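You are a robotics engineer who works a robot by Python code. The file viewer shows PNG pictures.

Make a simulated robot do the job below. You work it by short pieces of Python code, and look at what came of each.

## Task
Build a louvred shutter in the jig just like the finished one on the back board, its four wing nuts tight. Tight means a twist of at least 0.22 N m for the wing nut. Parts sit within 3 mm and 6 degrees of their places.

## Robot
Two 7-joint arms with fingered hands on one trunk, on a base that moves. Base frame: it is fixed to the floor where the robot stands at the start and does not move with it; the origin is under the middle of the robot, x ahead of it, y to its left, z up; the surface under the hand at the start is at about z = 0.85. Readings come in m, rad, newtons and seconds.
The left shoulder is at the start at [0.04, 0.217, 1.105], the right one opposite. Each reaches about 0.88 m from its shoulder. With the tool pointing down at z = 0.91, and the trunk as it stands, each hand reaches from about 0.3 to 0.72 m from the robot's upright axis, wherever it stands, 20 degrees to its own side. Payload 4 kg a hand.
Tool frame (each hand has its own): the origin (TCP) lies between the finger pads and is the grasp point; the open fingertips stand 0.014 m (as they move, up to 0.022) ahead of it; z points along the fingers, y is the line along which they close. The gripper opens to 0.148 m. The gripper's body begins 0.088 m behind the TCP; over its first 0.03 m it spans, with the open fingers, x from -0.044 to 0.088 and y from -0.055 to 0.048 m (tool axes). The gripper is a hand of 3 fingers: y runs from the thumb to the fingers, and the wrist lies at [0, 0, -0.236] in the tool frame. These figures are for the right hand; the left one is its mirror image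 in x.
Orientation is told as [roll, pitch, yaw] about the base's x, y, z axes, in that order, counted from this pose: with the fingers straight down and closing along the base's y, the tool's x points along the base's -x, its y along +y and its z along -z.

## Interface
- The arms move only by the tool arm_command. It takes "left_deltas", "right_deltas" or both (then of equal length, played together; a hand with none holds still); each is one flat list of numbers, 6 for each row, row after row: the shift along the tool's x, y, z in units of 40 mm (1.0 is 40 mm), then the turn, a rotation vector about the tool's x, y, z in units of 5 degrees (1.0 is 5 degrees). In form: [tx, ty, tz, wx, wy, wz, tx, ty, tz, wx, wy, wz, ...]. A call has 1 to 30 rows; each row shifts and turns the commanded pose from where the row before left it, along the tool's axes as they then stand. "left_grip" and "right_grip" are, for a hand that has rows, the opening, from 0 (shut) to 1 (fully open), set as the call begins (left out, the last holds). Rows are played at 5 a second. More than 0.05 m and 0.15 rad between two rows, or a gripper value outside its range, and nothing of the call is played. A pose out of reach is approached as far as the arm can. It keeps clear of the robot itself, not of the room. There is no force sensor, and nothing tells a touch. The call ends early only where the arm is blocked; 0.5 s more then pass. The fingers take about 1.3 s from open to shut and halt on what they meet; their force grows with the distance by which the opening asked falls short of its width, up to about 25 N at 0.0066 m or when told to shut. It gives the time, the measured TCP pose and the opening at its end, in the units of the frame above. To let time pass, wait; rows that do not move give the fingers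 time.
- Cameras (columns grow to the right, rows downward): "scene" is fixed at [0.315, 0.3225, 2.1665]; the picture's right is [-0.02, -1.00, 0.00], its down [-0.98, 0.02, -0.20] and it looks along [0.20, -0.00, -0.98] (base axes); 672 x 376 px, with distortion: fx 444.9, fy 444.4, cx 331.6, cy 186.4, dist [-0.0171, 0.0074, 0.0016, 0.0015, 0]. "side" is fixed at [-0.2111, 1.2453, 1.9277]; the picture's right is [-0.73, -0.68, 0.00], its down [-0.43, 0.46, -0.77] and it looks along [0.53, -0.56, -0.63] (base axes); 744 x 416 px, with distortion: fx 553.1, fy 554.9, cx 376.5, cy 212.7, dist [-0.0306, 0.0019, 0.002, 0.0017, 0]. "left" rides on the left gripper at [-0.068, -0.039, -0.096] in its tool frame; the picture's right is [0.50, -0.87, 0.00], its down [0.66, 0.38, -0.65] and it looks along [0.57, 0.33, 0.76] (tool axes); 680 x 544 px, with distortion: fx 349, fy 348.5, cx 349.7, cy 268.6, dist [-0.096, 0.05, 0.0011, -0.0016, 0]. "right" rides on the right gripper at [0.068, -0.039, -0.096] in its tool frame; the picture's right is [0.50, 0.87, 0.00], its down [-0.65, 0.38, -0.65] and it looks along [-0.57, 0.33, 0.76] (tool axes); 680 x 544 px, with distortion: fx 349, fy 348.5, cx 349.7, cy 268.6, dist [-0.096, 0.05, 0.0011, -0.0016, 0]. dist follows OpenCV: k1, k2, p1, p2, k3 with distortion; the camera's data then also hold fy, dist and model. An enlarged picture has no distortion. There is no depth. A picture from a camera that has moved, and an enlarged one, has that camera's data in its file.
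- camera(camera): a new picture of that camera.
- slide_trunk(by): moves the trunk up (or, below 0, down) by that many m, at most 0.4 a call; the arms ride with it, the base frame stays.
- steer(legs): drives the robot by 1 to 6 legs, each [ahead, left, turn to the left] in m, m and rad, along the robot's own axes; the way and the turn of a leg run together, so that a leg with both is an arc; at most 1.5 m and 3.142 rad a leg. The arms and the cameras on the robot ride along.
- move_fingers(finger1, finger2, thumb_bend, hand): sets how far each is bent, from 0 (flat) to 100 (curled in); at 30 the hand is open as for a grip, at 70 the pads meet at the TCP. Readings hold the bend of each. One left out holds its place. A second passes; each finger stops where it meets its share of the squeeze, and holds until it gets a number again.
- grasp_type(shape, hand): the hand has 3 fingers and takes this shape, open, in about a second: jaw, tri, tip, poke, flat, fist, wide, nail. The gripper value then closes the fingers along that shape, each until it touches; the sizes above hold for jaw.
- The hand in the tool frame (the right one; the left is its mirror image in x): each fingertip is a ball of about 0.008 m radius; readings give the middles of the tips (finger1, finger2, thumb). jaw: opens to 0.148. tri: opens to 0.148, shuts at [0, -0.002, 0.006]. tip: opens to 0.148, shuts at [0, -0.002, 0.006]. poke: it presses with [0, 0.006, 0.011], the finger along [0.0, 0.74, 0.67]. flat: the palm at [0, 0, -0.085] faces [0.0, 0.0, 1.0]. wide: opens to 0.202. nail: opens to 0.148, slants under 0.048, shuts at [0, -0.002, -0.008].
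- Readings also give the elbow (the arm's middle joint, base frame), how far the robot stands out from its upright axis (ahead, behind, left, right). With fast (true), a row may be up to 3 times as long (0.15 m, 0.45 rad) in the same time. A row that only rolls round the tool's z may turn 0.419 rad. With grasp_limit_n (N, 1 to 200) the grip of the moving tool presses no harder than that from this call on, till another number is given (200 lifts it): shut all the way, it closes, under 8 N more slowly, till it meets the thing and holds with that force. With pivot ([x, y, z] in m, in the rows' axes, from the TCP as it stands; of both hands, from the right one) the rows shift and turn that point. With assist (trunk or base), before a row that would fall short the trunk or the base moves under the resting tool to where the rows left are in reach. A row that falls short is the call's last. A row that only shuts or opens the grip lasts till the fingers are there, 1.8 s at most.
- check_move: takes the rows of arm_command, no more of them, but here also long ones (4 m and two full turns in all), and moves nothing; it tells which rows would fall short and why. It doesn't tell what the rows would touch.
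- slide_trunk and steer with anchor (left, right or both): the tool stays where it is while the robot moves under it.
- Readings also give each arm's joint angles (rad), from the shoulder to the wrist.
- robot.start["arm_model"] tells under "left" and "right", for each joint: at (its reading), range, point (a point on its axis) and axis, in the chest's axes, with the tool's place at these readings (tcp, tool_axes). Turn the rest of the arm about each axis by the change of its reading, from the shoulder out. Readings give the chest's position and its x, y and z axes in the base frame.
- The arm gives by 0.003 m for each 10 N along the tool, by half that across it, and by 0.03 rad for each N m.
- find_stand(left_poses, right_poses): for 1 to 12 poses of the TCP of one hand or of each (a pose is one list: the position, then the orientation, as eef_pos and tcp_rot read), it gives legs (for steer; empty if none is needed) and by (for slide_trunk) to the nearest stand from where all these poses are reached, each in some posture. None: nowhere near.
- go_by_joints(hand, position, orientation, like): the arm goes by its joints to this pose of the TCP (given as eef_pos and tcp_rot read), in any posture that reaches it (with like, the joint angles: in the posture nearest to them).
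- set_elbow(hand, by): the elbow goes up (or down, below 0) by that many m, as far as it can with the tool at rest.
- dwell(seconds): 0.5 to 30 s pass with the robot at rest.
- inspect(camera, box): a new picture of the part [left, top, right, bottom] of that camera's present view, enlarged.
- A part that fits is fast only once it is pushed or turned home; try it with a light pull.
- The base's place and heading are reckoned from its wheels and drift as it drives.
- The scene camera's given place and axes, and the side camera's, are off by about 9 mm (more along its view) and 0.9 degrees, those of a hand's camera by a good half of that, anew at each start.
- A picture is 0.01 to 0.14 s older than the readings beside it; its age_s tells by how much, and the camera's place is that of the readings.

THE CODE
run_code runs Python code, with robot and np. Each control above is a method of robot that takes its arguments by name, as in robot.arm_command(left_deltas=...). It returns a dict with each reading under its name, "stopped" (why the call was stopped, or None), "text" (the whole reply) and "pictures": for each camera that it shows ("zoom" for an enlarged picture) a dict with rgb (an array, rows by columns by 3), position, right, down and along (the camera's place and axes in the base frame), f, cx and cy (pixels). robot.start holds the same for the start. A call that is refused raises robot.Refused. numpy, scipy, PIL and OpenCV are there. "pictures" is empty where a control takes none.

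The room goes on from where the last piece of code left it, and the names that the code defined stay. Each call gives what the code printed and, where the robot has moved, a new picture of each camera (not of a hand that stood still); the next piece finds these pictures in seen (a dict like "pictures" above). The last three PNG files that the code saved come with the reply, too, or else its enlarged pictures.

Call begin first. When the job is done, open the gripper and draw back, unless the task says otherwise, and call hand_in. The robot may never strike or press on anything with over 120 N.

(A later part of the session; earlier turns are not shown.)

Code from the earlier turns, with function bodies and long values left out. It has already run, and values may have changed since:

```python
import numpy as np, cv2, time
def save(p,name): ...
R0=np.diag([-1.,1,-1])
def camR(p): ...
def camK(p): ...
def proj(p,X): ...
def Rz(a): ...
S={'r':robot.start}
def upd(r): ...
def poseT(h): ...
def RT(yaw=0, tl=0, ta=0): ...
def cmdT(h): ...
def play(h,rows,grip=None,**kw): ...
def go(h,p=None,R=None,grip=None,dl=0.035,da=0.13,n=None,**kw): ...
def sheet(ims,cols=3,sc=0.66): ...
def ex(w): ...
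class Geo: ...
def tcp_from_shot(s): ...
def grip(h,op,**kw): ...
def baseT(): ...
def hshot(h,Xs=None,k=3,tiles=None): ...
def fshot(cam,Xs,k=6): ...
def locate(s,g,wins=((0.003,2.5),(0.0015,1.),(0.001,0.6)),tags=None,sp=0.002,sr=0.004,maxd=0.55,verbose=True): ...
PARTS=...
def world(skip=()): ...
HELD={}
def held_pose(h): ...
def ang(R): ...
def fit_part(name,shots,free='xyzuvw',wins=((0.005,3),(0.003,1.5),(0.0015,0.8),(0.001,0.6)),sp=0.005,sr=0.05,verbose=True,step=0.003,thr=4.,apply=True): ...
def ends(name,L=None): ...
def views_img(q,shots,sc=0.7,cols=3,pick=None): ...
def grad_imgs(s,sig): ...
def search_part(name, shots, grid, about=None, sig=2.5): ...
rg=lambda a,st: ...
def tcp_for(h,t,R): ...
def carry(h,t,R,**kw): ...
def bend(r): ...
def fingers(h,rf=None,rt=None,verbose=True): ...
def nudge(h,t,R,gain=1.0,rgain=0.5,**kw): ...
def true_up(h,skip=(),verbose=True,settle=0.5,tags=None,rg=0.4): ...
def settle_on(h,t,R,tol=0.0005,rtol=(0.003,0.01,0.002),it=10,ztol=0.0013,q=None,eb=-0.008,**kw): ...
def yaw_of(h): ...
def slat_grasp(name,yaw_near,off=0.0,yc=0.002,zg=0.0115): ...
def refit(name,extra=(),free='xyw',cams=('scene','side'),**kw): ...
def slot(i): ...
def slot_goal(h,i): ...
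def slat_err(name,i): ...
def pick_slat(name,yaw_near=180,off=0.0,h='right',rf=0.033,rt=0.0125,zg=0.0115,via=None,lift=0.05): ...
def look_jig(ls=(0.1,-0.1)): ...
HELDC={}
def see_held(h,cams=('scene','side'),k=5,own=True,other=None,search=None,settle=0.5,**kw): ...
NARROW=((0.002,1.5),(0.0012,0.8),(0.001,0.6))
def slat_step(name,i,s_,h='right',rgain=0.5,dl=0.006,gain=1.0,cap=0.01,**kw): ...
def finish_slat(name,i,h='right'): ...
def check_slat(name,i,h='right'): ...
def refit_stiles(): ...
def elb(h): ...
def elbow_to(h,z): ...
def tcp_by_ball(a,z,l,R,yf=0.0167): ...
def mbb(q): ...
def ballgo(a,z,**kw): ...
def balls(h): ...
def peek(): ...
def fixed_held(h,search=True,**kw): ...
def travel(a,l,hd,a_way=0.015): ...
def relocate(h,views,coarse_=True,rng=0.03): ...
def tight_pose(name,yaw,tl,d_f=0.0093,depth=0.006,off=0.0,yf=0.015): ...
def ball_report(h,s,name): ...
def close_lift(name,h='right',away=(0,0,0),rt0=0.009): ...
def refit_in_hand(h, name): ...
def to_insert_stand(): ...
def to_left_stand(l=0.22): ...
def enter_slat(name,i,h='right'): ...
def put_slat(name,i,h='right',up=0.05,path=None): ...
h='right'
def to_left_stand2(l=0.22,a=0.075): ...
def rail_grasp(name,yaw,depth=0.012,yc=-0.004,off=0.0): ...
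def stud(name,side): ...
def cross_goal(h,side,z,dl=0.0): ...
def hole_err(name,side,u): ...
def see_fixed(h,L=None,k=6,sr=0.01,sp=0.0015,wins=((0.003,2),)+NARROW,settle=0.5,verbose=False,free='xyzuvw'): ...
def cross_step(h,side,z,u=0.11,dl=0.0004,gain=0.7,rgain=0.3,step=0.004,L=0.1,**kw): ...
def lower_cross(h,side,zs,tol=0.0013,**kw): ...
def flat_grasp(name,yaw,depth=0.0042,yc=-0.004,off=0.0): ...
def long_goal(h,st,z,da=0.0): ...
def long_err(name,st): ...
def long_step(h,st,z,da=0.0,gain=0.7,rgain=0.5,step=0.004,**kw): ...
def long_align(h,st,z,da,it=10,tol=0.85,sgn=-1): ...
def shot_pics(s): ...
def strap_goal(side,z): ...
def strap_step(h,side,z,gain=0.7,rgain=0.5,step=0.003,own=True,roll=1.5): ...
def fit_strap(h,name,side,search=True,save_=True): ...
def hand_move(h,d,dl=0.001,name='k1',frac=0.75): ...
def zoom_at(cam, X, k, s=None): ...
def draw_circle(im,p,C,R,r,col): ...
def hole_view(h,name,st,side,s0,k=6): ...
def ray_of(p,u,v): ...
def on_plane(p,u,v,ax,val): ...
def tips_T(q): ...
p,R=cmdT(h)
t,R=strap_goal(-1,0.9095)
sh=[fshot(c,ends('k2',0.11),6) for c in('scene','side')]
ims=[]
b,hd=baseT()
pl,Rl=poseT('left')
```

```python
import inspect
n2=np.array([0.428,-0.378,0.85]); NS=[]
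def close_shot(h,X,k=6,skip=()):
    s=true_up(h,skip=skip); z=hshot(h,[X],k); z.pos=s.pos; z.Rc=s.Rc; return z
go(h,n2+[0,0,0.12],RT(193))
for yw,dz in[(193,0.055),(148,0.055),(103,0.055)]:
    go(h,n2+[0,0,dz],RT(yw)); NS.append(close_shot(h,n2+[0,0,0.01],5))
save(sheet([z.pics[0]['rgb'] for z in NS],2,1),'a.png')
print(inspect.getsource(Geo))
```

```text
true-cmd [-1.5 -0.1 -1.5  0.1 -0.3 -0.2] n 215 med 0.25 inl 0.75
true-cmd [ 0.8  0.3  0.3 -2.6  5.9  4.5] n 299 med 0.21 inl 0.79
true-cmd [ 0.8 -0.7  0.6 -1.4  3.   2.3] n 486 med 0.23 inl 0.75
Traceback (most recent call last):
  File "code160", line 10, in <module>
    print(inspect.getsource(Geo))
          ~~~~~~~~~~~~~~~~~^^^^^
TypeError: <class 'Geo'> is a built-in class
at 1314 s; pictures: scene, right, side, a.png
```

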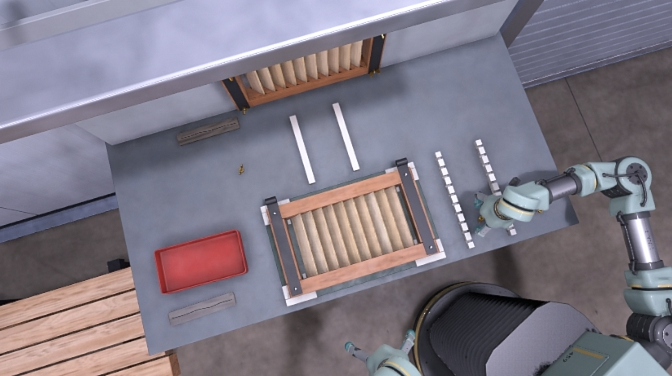

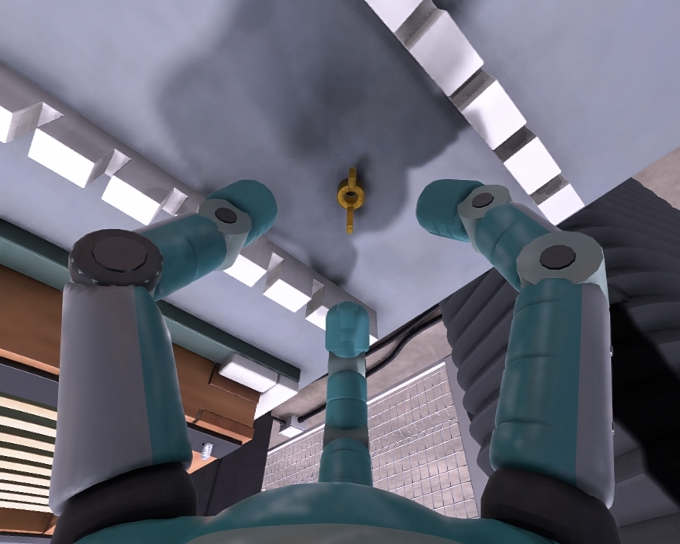

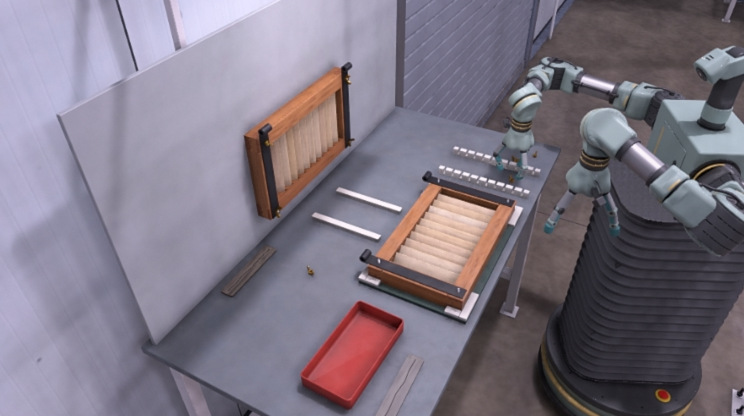

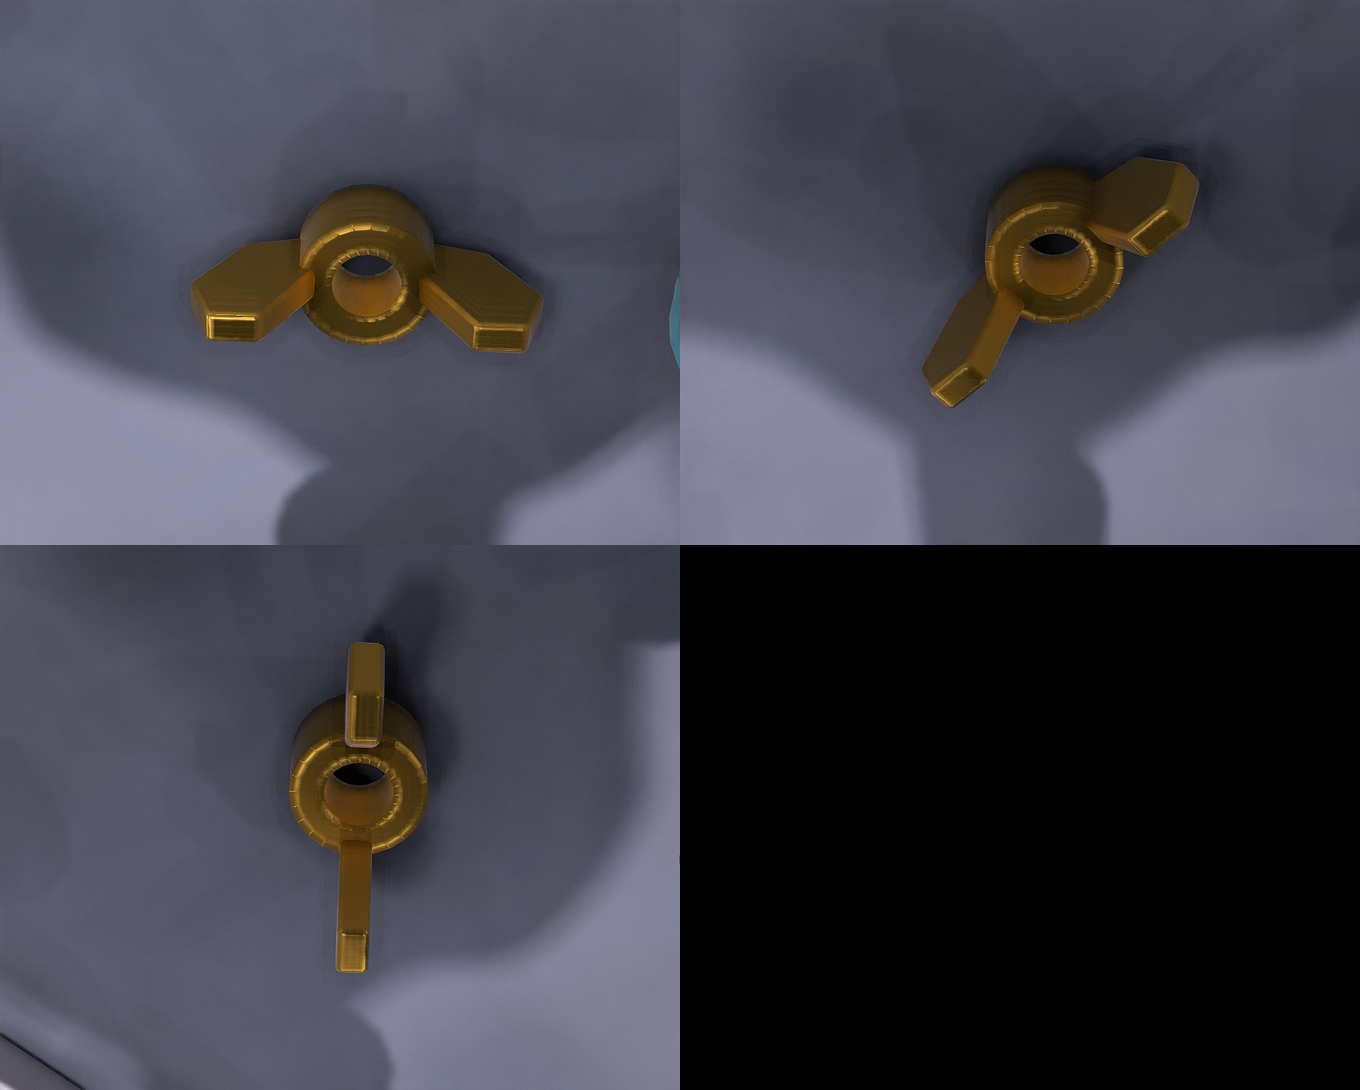

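```python
from scipy.optimize import least_squares
from scipy.spatial import ConvexHull
from scipy import ndimage as ndi
NP=dict(rh=0.007,hh=0.009,tw=0.0016,x1=0.0065,z1=0.003,x2=0.012,z2=0.005,x3=0.0175,z3=0.014,x4=0.0155,zt=0.02,x5=0.0105,x6=0.005,z6=0.009,ch=0.0004)
def nut_parts(N=None):
    N=N or NP; th=np.linspace(0,2*np.pi,40,endpoint=False); c=np.c_[np.cos(th),np.sin(th)]; ch=N['ch']
    hub=np.vstack([np.c_[c*r,np.full(len(c),z)] for r,z in[(N['rh']-ch,0),(N['rh'],ch),(N['rh'],N['hh']-ch),(N['rh']-ch,N['hh'])]])
    pl=np.array([(N['x1'],N['z1']),(N['x2'],N['z2']),(N['x3'],N['z3']),(N['x4'],N['zt']),(N['x5'],N['zt']),(N['x6'],N['z6'])])
    w=np.vstack([np.c_[pl[:,0],np.full(6,s*N['tw']),pl[:,1]] for s in(-1,1)])
    return [hub,w,w*[-1,1,1]]
def sdist(poly,pts):
    a=poly; b=np.roll(poly,-1,0); d=b-a; L2=(d**2).sum(1); w=pts[:,None]-a[None]
    u=np.clip((w*d).sum(2)/L2,0,1); dist=np.linalg.norm(w-u[...,None]*d,axis=2).min(1)
    cr=d[None,:,0]*w[...,1]-d[None,:,1]*w[...,0]; return np.where((cr>0).all(1),-dist,dist)
def nut_polys(p,t,R,N=None):
    out=[]
    for X in nut_parts(N):
        u=proj(p,X@R.T+t); out.append(u[ConvexHull(u).vertices])
    return out
def yellow(rgb):
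    f=cv2.GaussianBlur(rgb.astype(np.float32),(0,0),0.8); r,g,b=f[...,0],f[...,1],f[...,2]
    return (np.minimum(r,g*1.45)-b)/(r+b+25), (g-r)/(g+r+25)
def nut_points(p,t,R,rad=0.028,thr=0.26,n=260):
    y,teal=yellow(p['rgb']); c=proj(p,(t+R[:,2]*0.01)[None])[0]; K,_=camK(p); sc=K[0,0]/((t-p['position'])@camR(p)[:,2])
    r,g=p['rgb'][...,0].astype(float),p['rgb'][...,1].astype(float)
    m=(y>thr); m=ndi.binary_opening(m,iterations=1)
    yy,xx=np.mgrid[:m.shape[0],:m.shape[1]]; m&=np.hypot(xx-c[0],yy-c[1])<rad*sc
    m=ndi.binary_fill_holes(ndi.binary_closing(m,iterations=2)); lab,k=ndi.label(m); sz=ndi.sum(m,lab,range(1,k+1)); m=np.isin(lab,1+np.where(sz>(0.002*sc)**2)[0])
    cs,_=cv2.findContours(m.astype(np.uint8),cv2.RETR_EXTERNAL,cv2.CHAIN_APPROX_NONE)
    if not cs: return np.zeros((0,2)),sc,m
    pts=np.vstack([c_[:,0] for c_ in cs]); bad=ndi.binary_dilation(ndi.binary_opening(teal>0.1,iterations=1),iterations=5)
    ok=~bad[pts[:,1],pts[:,0]]&(pts[:,0]>2)&(pts[:,1]>2)&(pts[:,0]<m.shape[1]-3)&(pts[:,1]<m.shape[0]-3); pts=pts[ok]
    return pts[::max(1,len(pts)//n)].astype(float),sc,m
def fit_nut(pics,t,R,free='xyw',shape=(),sp=0.01,sr=0.5,verbose=True,pts=None,thr=0.26):
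    data=pts or [nut_points(p,t,R,thr=thr)[:2] for p in pics]; ks='xyzuvw'; idx=[ks.index(k) for k in free]
    def un(x):
        v=np.zeros(6); v[idx]=x[:len(idx)]; N=dict(NP); N.update({k:NP[k]+d*1e-3 for k,d in zip(shape,x[len(idx):])})
        Rn=ex(v[3:]*0.05)@R; return t+R[:,2]*0.01+v[:3]*1e-3-Rn[:,2]*0.01,Rn,N,v
    def res(x):
        tt,RR,N,v=un(x); o=[(np.min([sdist(pl,P_) for pl in nut_polys(p,tt,RR,N)],0)+0.5)/1.0 for p,(P_,sc) in zip(pics,data) if len(P_)]
        return np.concatenate(o+[v[:3]*1e-3/sp*3,v[3:]*0.05/sr*3,x[len(idx):]*0.5])
    x=np.zeros(len(idx)+len(shape))
    for fs,ls in((10,'soft_l1'),(3,'cauchy'),(1.2,'cauchy')): r=least_squares(res,x,loss=ls,f_scale=fs,diff_step=None,x_scale=1.0,jac='2-point',max_nfev=40); x=r.x
    tt,RR,N,v=un(x); e=np.abs(r.fun[:-6-len(shape)])
    if verbose: print('nut',np.round(tt*1000,1),np.round(ang(RR),1),'n',[len(d[0]) for d in data],'med %.2f inl %.2f'%(np.median(e),(e<2).mean()))
    return dict(t=tt,R=RR,N=N,data=data,pics=pics,med=np.median(e),inl=(e<2).mean())
def nut_img(f,i,crop=None):
    p=f['pics'][i]; im=p['rgb'].copy()
    for pl in nut_polys(p,f['t'],f['R'],f['N']): cv2.polylines(im,[np.round(pl*8).astype(np.int32)],True,(255,0,0),1,cv2.LINE_AA,3)
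    for u in f['data'][i][0]: im[int(u[1]),int(u[0])]=(0,255,0)
    return im
pics=[z.pic(0) for z in NS]
f=fit_nut(pics,n2,Rz(np.radians(-47)))
f=fit_nut(pics,f['t'],f['R'],'xyw',shape=('rh','hh','tw','z1','x2','z2','x3','z3','x4','zt','x5','x6'))
print({k:round(v*1000,2) for k,v in f['N'].items()})
save(sheet([nut_img(f,i) for i in range(3)],2,1),'a.png')
```

```text
nut [ 428.7 -380.9  850. ] [  0.    0.  -48.5] n [281, 379, 379] med 4.86 inl 0.24
nut [ 428.4 -381.1  850. ] [  0.    0.  -49.6] n [281, 379, 379] med 0.62 inl 0.86
{'rh': np.float64(6.59), 'hh': np.float64(8.43), 'tw': np.float64(1.39), 'x1': 6.5, 'z1': np.float64(1.61), 'x2': np.float64(11.47), 'z2': np.float64(3.22), 'x3': np.float64(16.47), 'z3': np.float64(10.44), 'x4': np.float64(14.9), 'zt': np.float64(16.48), 'x5': np.float64(10.22), 'x6': np.float64(5.95), 'z6': 9.0, 'ch': 0.4}
at 1314 s; pictures: a.png
```

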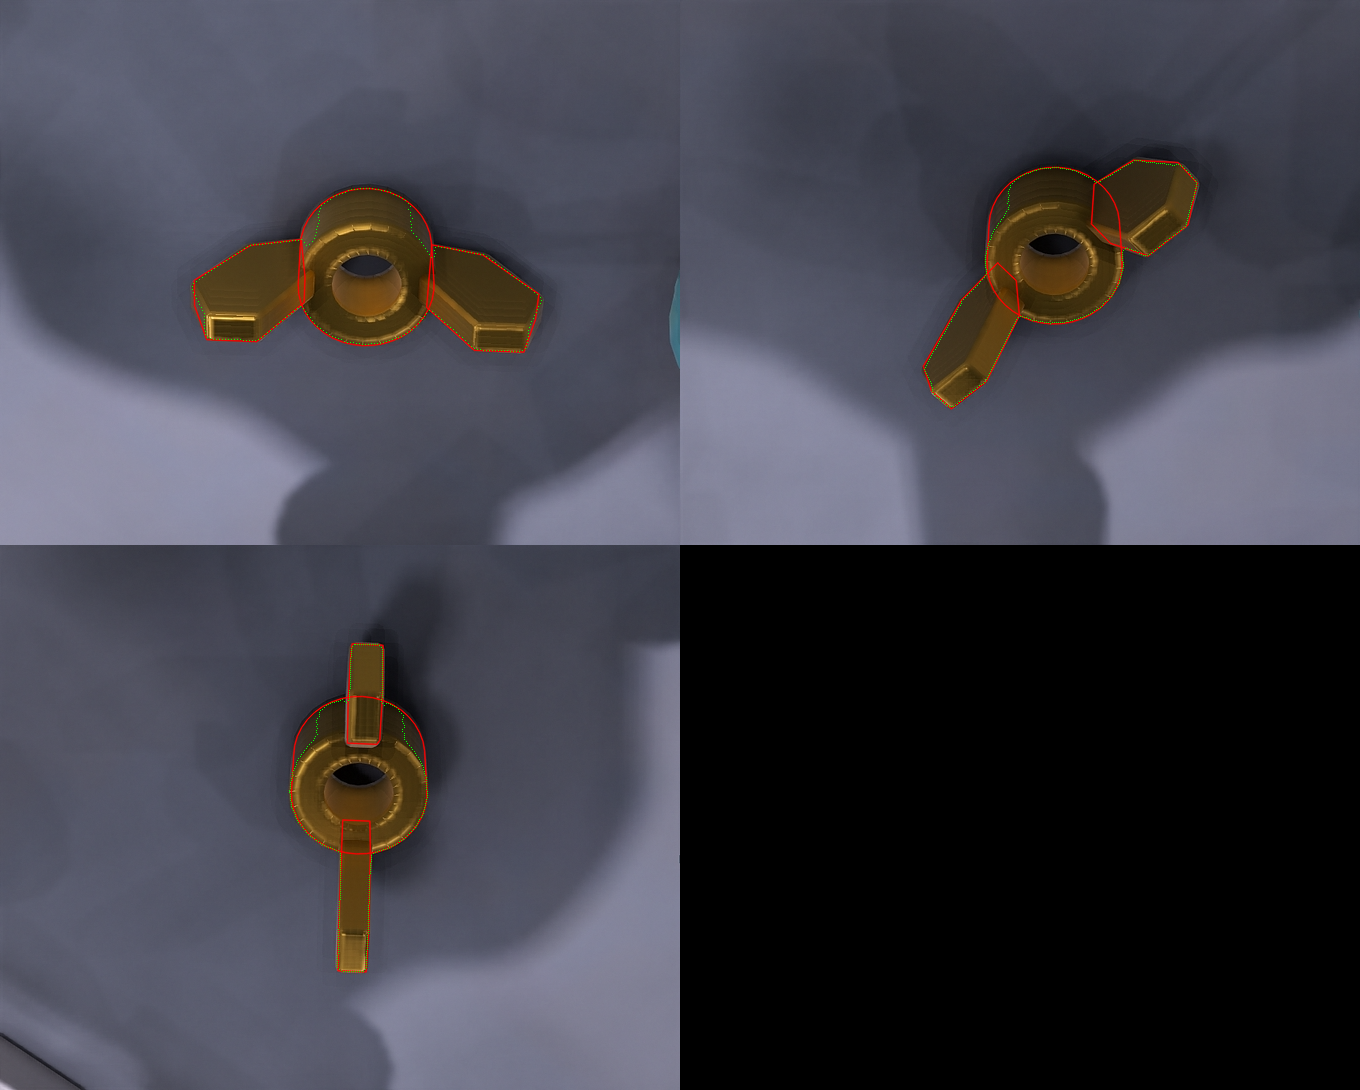

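```python
NP.update({k:float(v) for k,v in f['N'].items()}); NP.update(x6=0.005,z6=0.0078,x1=0.006,z1=0.0015)
NUT={'n2':(f['t'],f['R'])}
def yellow(rgb):
    f=cv2.GaussianBlur(rgb.astype(np.float32),(0,0),0.8); r,g,b=f[...,0],f[...,1],f[...,2]
    return ((g-b)-0.65*np.maximum(r-g,0)-1.5*np.maximum(g-r,0))/(r+b+25), (g-r)/(g+r+25)
go(h,[0.45,-0.385,0.97],RT(150))
def tip_view(h,k=3.2):
    pt,Rt=cmdT(h); z=hshot(h,[pt+Rt[:,2]*0.0],k); pt,Rt=tcp_from_shot(z); p=z.pic(0); im=p['rgb'].copy(); K,_=camK(p)
    for B in pt+np.array(S['r'][h+'_fingertips'])@Rt.T:
        u=proj(p,B[None])[0]; d=np.linalg.norm(B-p['position']); cv2.circle(im,(int(u[0]),int(u[1])),int(K[0,0]*0.008/d),(255,0,0),1); cv2.circle(im,(int(u[0]),int(u[1])),2,(255,0,0),-1)
    return im
ims=[]
for shp,op in[('jaw',0.02),('tip',0.02),('nail',0.04),('nail',0.025),('nail',0.012)]:
    if S['r']['right_shape']!=shp: upd(robot.grasp_type(shape=shp,hand=h))
    grip(h,op); upd(robot.dwell(seconds=0.5)); print(shp,op,S['r']['right_opening'],np.round(np.array(S['r']['right_fingertips'])*1000,1).tolist(),S['r']['right_bend']); ims.append(tip_view(h))
ims.append(fshot('side',[cmdT(h)[0]],10).pics[0]['rgb'])
save(sheet(ims,2,1),'a.png')
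```

```text
jaw 0.02 0.0194 [[16.0, 8.4, 5.9], [-15.2, 8.8, 5.9], [-0.4, -17.5, 5.7]] [64.0, 65.0, 65.0]
tip 0.02 0.02 [[15.7, 8.8, 6.6], [-15.4, 8.4, 5.3], [-0.4, -18.3, 6.4]] [65.0, 65.0, 65.0]
nail 0.04 0.04 [[23.7, 14.1, -7.9], [-24.2, 13.8, -8.0], [-0.6, -28.4, -7.9]] [64.0, 64.0, 52.0]
nail 0.025 0.0245 [[17.2, 9.3, -8.2], [-18.1, 10.0, -7.7], [0.4, -20.0, -7.7]] [69.0, 68.0, 57.0]
nail 0.012 0.0126 [[12.2, 6.5, -9.1], [-12.2, 7.2, -8.8], [0.0, -13.6, -8.3]] [72.0, 72.0, 60.0]
at 1331 s; pictures: scene, right, side, a.png
```

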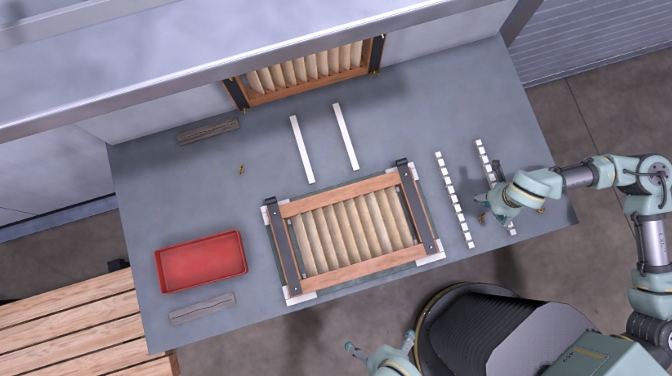

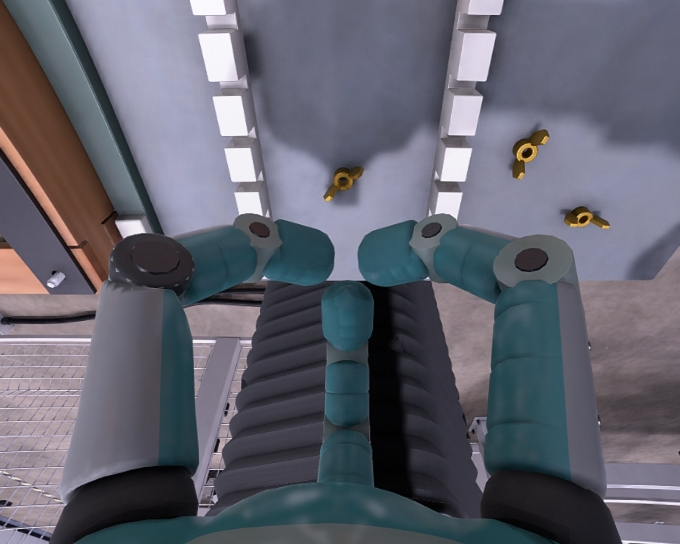

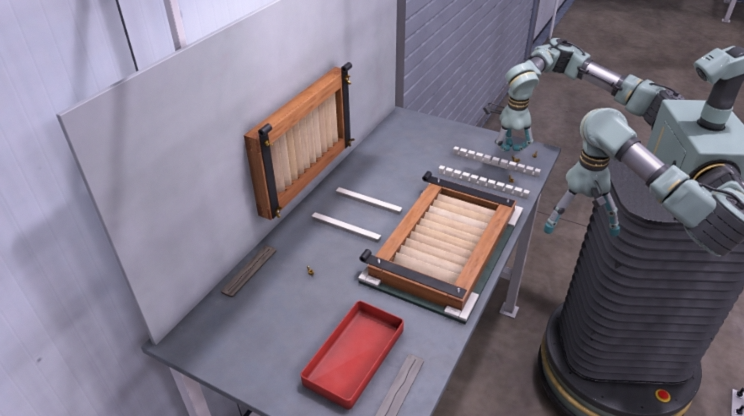

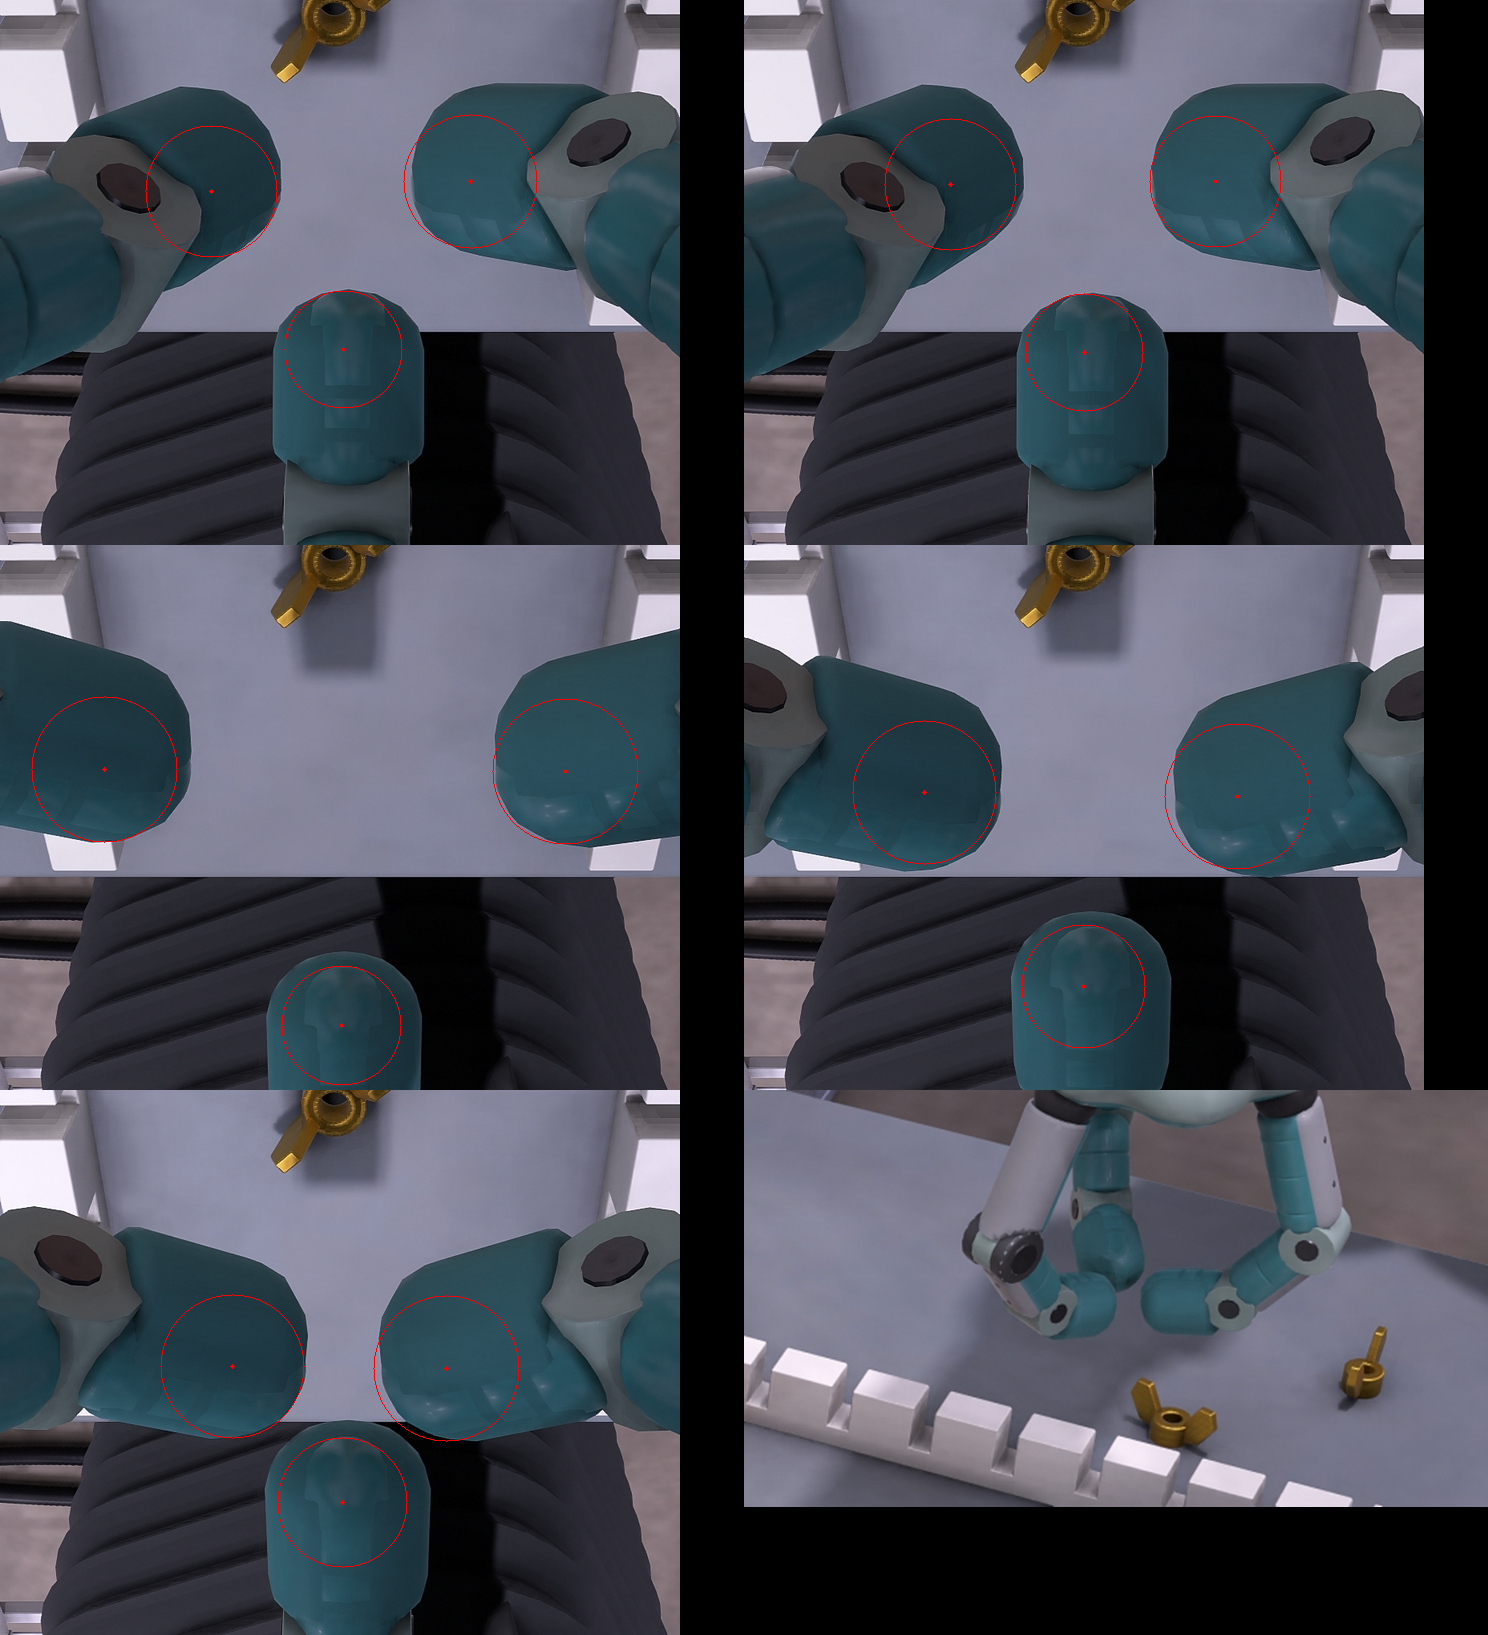

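```python
upd(robot.grasp_type(shape='jaw',hand=h)); grip(h,0.031)
print(S['r']['right_fingertips'])
def nut_grasp(t,R,yaw_near,zb=0.0112,yc=-0.0013):
    y=np.degrees(np.arctan2(R[1,0],R[0,0])); y+=180*np.round((yaw_near-y)/180); Rg=RT(y)
    return t+[0,0,zb+0.006]-Rg[:,1]*yc,Rg
def see_nut(h,t,R,free='xyw',k=5,fixed=(),loc=True,**kw):
    z=hshot(h,[t+R[:,2]*0.008],k)
    if loc:
        s=hshot(h); locate(s,world(),wins=NARROW,sp=0.0012,sr=0.002,verbose=False); z.pos=s.pos; z.Rc=s.Rc
    pics=[z.pic(0)]+[fshot(c,[t+R[:,2]*0.008],12).pic(0) for c in fixed]
    f=fit_nut(pics,t,R,free,thr=0.06,**kw); pt,Rt=tcp_from_shot(z); f['tcp']=(pt,Rt); f['z']=z
    f['in']=(Rt.T@(f['t']-pt),Rt.T@f['R']); print('   in hand',np.round(f['in'][0]*1000,1),np.round(ang(R0@f['in'][1]),1)); return f
t,R=NUT['n2']; pg,Rg=nut_grasp(t,R,130)
go(h,pg+[0,0,0.04],Rg); s=true_up(h); go(h,pg+[0,0,0.02],Rg,dl=0.01); s=true_up(h)
f=see_nut(h,t,R); NUT['n2']=(f['t'],f['R']); save(nut_img(f,0),'a.png')
```

```text
[[0.0181, 0.0098, 0.0046], [-0.0176, 0.0102, 0.0049], [0.0, -0.0243, 0.0059]]
true-cmd [-0.8  0.9  0.4 -2.1  1.8 -1.2] n 289 med 0.26 inl 0.86
true-cmd [-0.2 -1.  -0.5 -1.8  1.2 -0.7] n 271 med 0.32 inl 0.75
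nut [ 428.4 -381.1  850. ] [  0.    0.  -49.6] n [293] med 1.04 inl 0.62
   in hand [-0.7 -2.2 36.7] [ 1.0e-01  0.0e+00 -1.8e+02]
at 1337 s; pictures: scene, right, side, a.png
```

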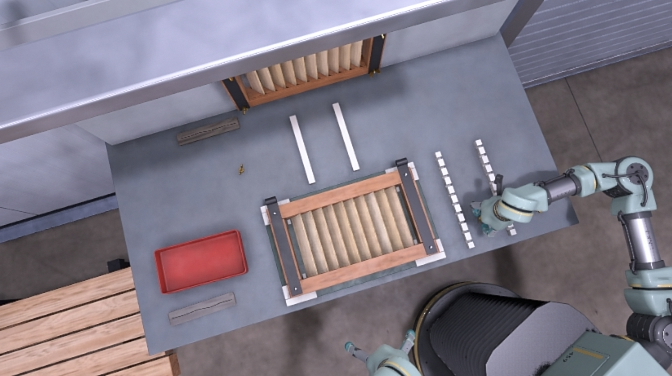

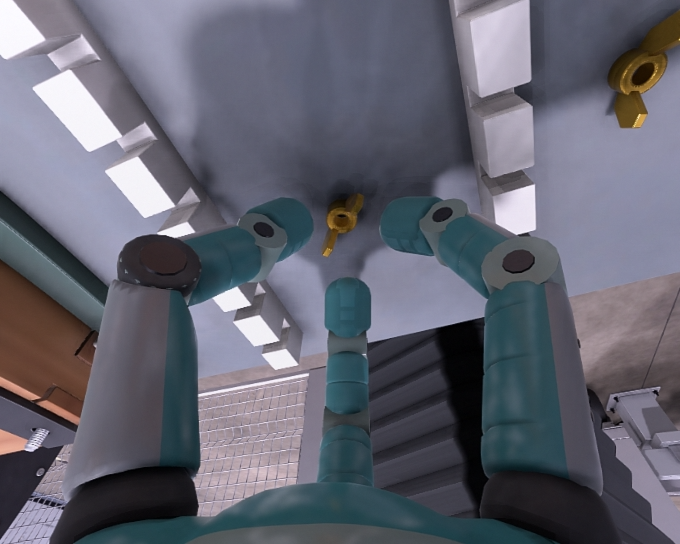

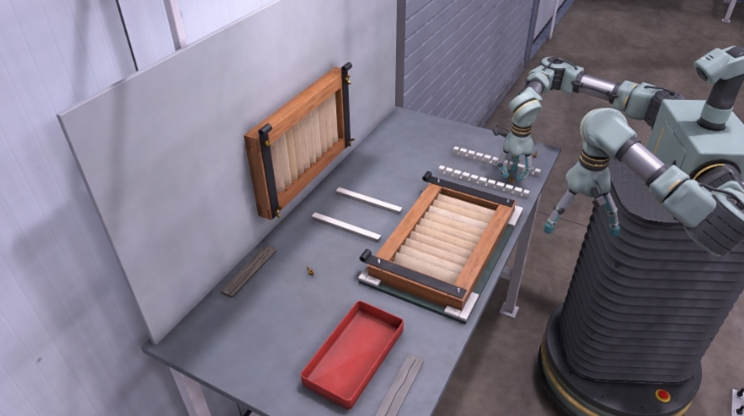

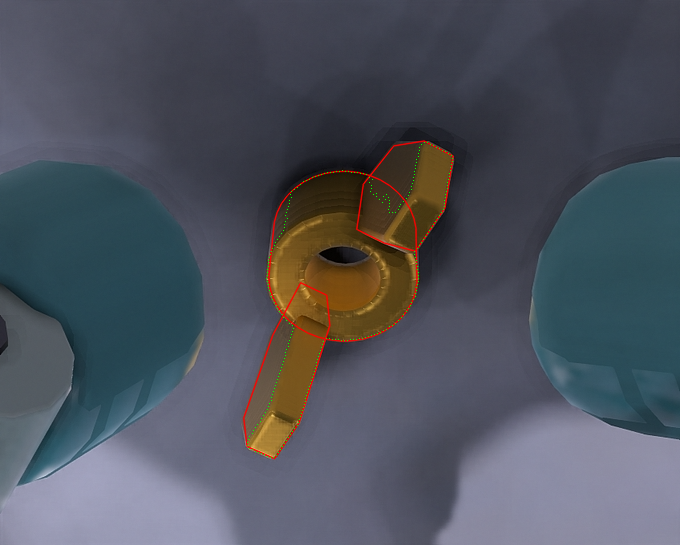

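```python
p=f['pics'][0]; y,_=yellow(p['rgb']); print([ (uv,p['rgb'][uv[1],uv[0]].tolist(),round(float(y[uv[1],uv[0]]),3)) for uv in[(395,165),(268,385),(275,225),(330,160),(200,100),(430,300)]])
go(h,pg+[0,0,0.005],Rg,dl=0.005); s=true_up(h); go(h,pg,Rg,dl=0.002); s=true_up(h); f=see_nut(h,*NUT['n2'])
play(h,[[0]*6],grip=0.0,grasp_limit_n=5); upd(robot.dwell(seconds=1.0)); print(S['r']['right_opening'],np.round(np.array(S['r']['right_fingertips'])*1000,1).tolist())
f1=see_nut(h,*NUT['n2'],free='xyzuvw',sp=0.003,sr=0.2)
save(sheet([nut_img(f,0),nut_img(f1,0)],2,1),'a.png')
```

```text
[((395, 165), [53, 44, 33], 0.038), ((268, 385), [104, 87, 72], 0.025), ((275, 225), [65, 56, 52], -0.013), ((330, 160), [23, 24, 30], -0.084), ((200, 100), [63, 64, 76], -0.085), ((430, 300), [64, 65, 77], -0.082)]
true-cmd [ 0.7  0.5 -0.   0.1  0.6 -1.7] n 253 med 0.35 inl 0.73
true-cmd [-0.7 -0.2  0.3  0.1  1.1 -1.2] n 234 med 0.32 inl 0.73
nut [ 428.4 -381.2  850. ] [  0.    0.  -49.6] n [326] med 1.10 inl 0.61
   in hand [ 0.4 -2.  17.5] [   0.    -0.  -179.9]
0.0113 [[6.0, 3.8, 5.0], [-9.0, 6.1, 6.3], [0.4, -15.4, 5.0]]
nut [ 466.8 -403.6  912.9] [ 13.3 -56.1 -60.4] n [485] med 5.90 inl 0.35
   in hand [ 42.5 -16.8 -44.8] [ 13.4 -56.1 169.3]
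at 1343 s; pictures: scene, right, side, a.png
```

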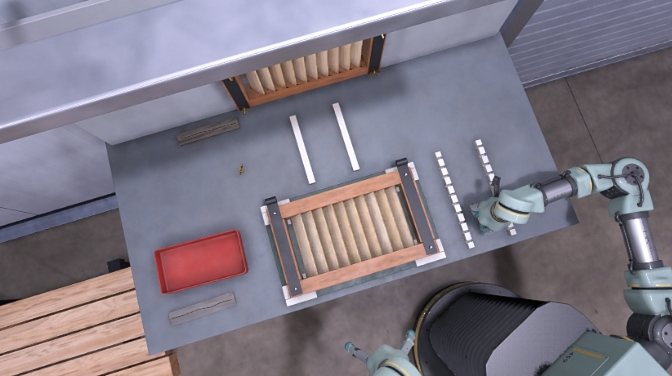

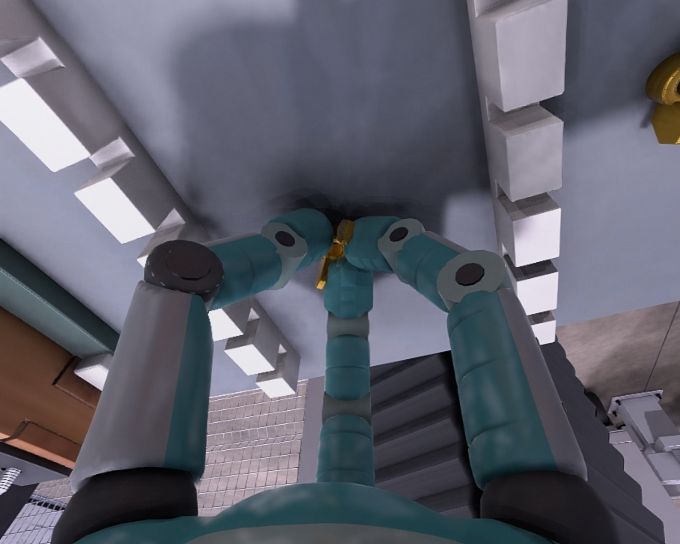

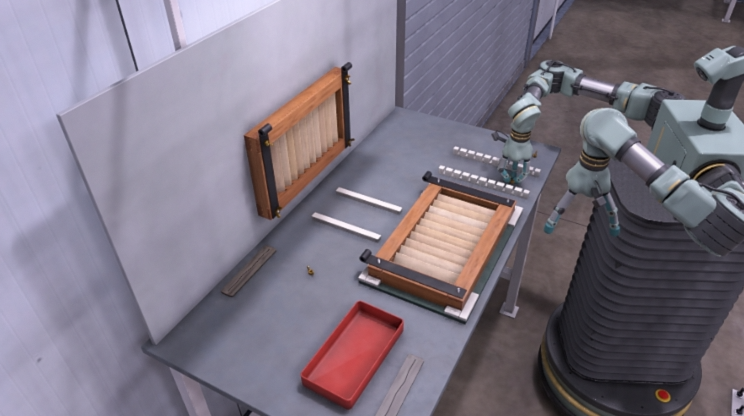

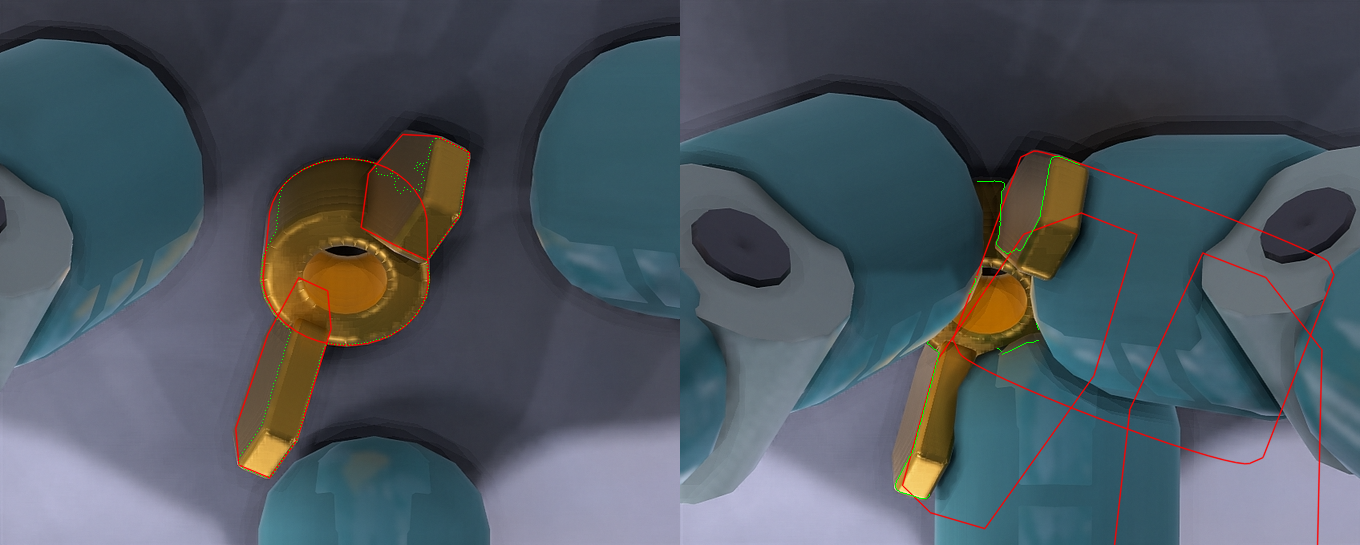

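```python
def nut_points(p,t,R,rad=0.026,thr=-0.02,n=300):
    y,teal=yellow(p['rgb']); c=proj(p,(t+R[:,2]*0.01)[None])[0]; K,_=camK(p); sc=K[0,0]/((t-p['position'])@camR(p)[:,2])
    m=ndi.binary_opening(y>thr,iterations=2 if sc>8000 else 1); core=ndi.binary_opening(y>0.12,iterations=1)
    yy,xx=np.mgrid[:m.shape[0],:m.shape[1]]; m&=np.hypot(xx-c[0],yy-c[1])<rad*sc
    m&=ndi.distance_transform_edt(~core)<0.004*sc
    m=ndi.binary_fill_holes(m); lab,k=ndi.label(m); sz=ndi.sum(core,lab,range(1,k+1)); m=np.isin(lab,1+np.where(sz>(0.001*sc)**2)[0])
    cs,_=cv2.findContours(m.astype(np.uint8),cv2.RETR_EXTERNAL,cv2.CHAIN_APPROX_NONE)
    if not cs: return np.zeros((0,2)),sc,np.zeros(0,bool)
    pts=np.vstack([c_[:,0] for c_ in cs]); bad=ndi.binary_dilation(ndi.binary_opening(teal>0.07,iterations=1),iterations=int(max(3,0.0006*sc)))
    ok=(pts[:,0]>2)&(pts[:,1]>2)&(pts[:,0]<m.shape[1]-3)&(pts[:,1]<m.shape[0]-3); pts=pts[ok]; pts=pts[::max(1,len(pts)//n)]
    return pts.astype(float),sc,bad[pts[:,1],pts[:,0]]
def fit_nut(pics,t,R,free='xyw',shape=(),sp=0.01,sr=0.5,verbose=True,pts=None,thr=-0.02):
    data=pts or [nut_points(p,t,R,thr=thr) for p in pics]; ks='xyzuvw'; idx=[ks.index(k) for k in free]
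    def un(x):
        v=np.zeros(6); v[idx]=x[:len(idx)]; N=dict(NP); N.update({k:NP[k]+d*1e-3 for k,d in zip(shape,x[len(idx):])})
        Rn=ex(v[3:]*0.05)@R; return t+R[:,2]*0.01+v[:3]*1e-3-Rn[:,2]*0.01,Rn,N,v
    def raw(x):
        tt,RR,N,v=un(x); o=[]
        for p,(P_,sc,bad) in zip(pics,data):
            if len(P_): d=np.min([sdist(pl,P_) for pl in nut_polys(p,tt,RR,N)],0)+0.2; o.append(np.where(bad,np.maximum(d,0),d))
        return np.concatenate(o),v
    def res(x,fs):
        e,v=raw(x); e=np.sign(e)*fs*np.sqrt(np.log1p((e/fs)**2))
        return np.concatenate([e,v[:3]*1e-3/sp*3,v[3:]*0.05/sr*3,x[len(idx):]*0.5])
    x=np.zeros(len(idx)+len(shape))
    for fs in (12,4,1.5): r=least_squares(res,x,args=(fs,),max_nfev=30); x=r.x
    tt,RR,N,v=un(x); e=np.abs(raw(x)[0])[~np.concatenate([d[2] for d in data])]
    if verbose: print('nut',np.round(tt*1000,1),np.round(ang(RR),1).tolist(),'n',[int((~d[2]).sum()) for d in data],'med %.2f inl %.2f'%(np.median(e),(e<2).mean()))
    return dict(t=tt,R=RR,N=N,data=data,pics=pics,med=np.median(e),inl=(e<2).mean())
def nut_img(f,i):
    p=f['pics'][i]; im=p['rgb'].copy()
    for pl in nut_polys(p,f['t'],f['R'],f['N']): cv2.polylines(im,[np.round(pl*8).astype(np.int32)],True,(255,0,0),1,cv2.LINE_AA,3)
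    draw_circle(im,p,f['t']+f['R'][:,2]*NP['hh'],f['R'],0.0032,(0,0,255))
    for u,b in zip(f['data'][i][0],f['data'][i][2]): im[int(u[1]),int(u[0])]=(255,255,255) if b else (0,255,0)
    return im
def see_nut(h,t,R,free='xyw',k=5,fixed=(),loc=True,**kw):
    z=hshot(h,[t+R[:,2]*0.008],k)
    if loc:
        s=hshot(h); locate(s,world(),wins=NARROW,sp=0.0012,sr=0.002,verbose=False); z.pos=s.pos; z.Rc=s.Rc
    pics=[z.pic(0)]+[fshot(c,[t+R[:,2]*0.008],12).pic(0) for c in fixed]
    f=fit_nut(pics,t,R,free,**kw); pt,Rt=tcp_from_shot(z); f['tcp']=(pt,Rt); f['z']=z
    f['in']=(Rt.T@(f['t']-pt),Rt.T@f['R']); print('   in hand',np.round(f['in'][0]*1000,1),'axis',np.round(np.degrees(f['in'][1][:2,2]),1),'yaw',round(np.degrees(np.arctan(f['in'][1][1,0]/f['in'][1][0,0])),1)); return f
f0=fit_nut(f['pics'],*NUT['n2'],'xyzuvw',sp=0.003,sr=0.2)
f1=see_nut(h,*NUT['n2'],free='xyzuvw',sp=0.002,sr=0.15)
p,R=cmdT(h); go(h,p+[0,0,0.012],dl=0.003); upd(robot.dwell(seconds=0.7)); print(np.round(np.array(S['r']['right_fingertips'])*1000,1).tolist())
f2=see_nut(h,f1['t']+[0,0,0.012],f1['R'],free='xyzuvw',sp=0.002,sr=0.15)
a=fshot('side',[f2['t']],14)
save(sheet([nut_img(f0,0),nut_img(f1,0),nut_img(f2,0),a.pics[0]['rgb']],2,1),'a.png')
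```

```text
nut [ 429.7 -381.7  851.9] [0.4, -0.3, -49.5] n [445] med 0.65 inl 0.98
nut [ 427.9 -377.4  851.2] [1.0, 0.1, -44.6] n [140] med 0.36 inl 0.96
   in hand [-2.7 -4.1 16.9] axis [0.2 1. ] yaw -5.0
[[6.1, 2.9, 5.8], [-5.7, 3.4, 7.2], [-0.4, -8.5, 5.8]]
nut [ 433.9 -380.6  858.2] [0.1, -1.4, -42.7] n [235] med 0.42 inl 0.92
   in hand [ 3.2 -6.2 20.6] axis [-1.3  0.4] yaw -6.9
at 1345 s; pictures: scene, right, side, a.png
```

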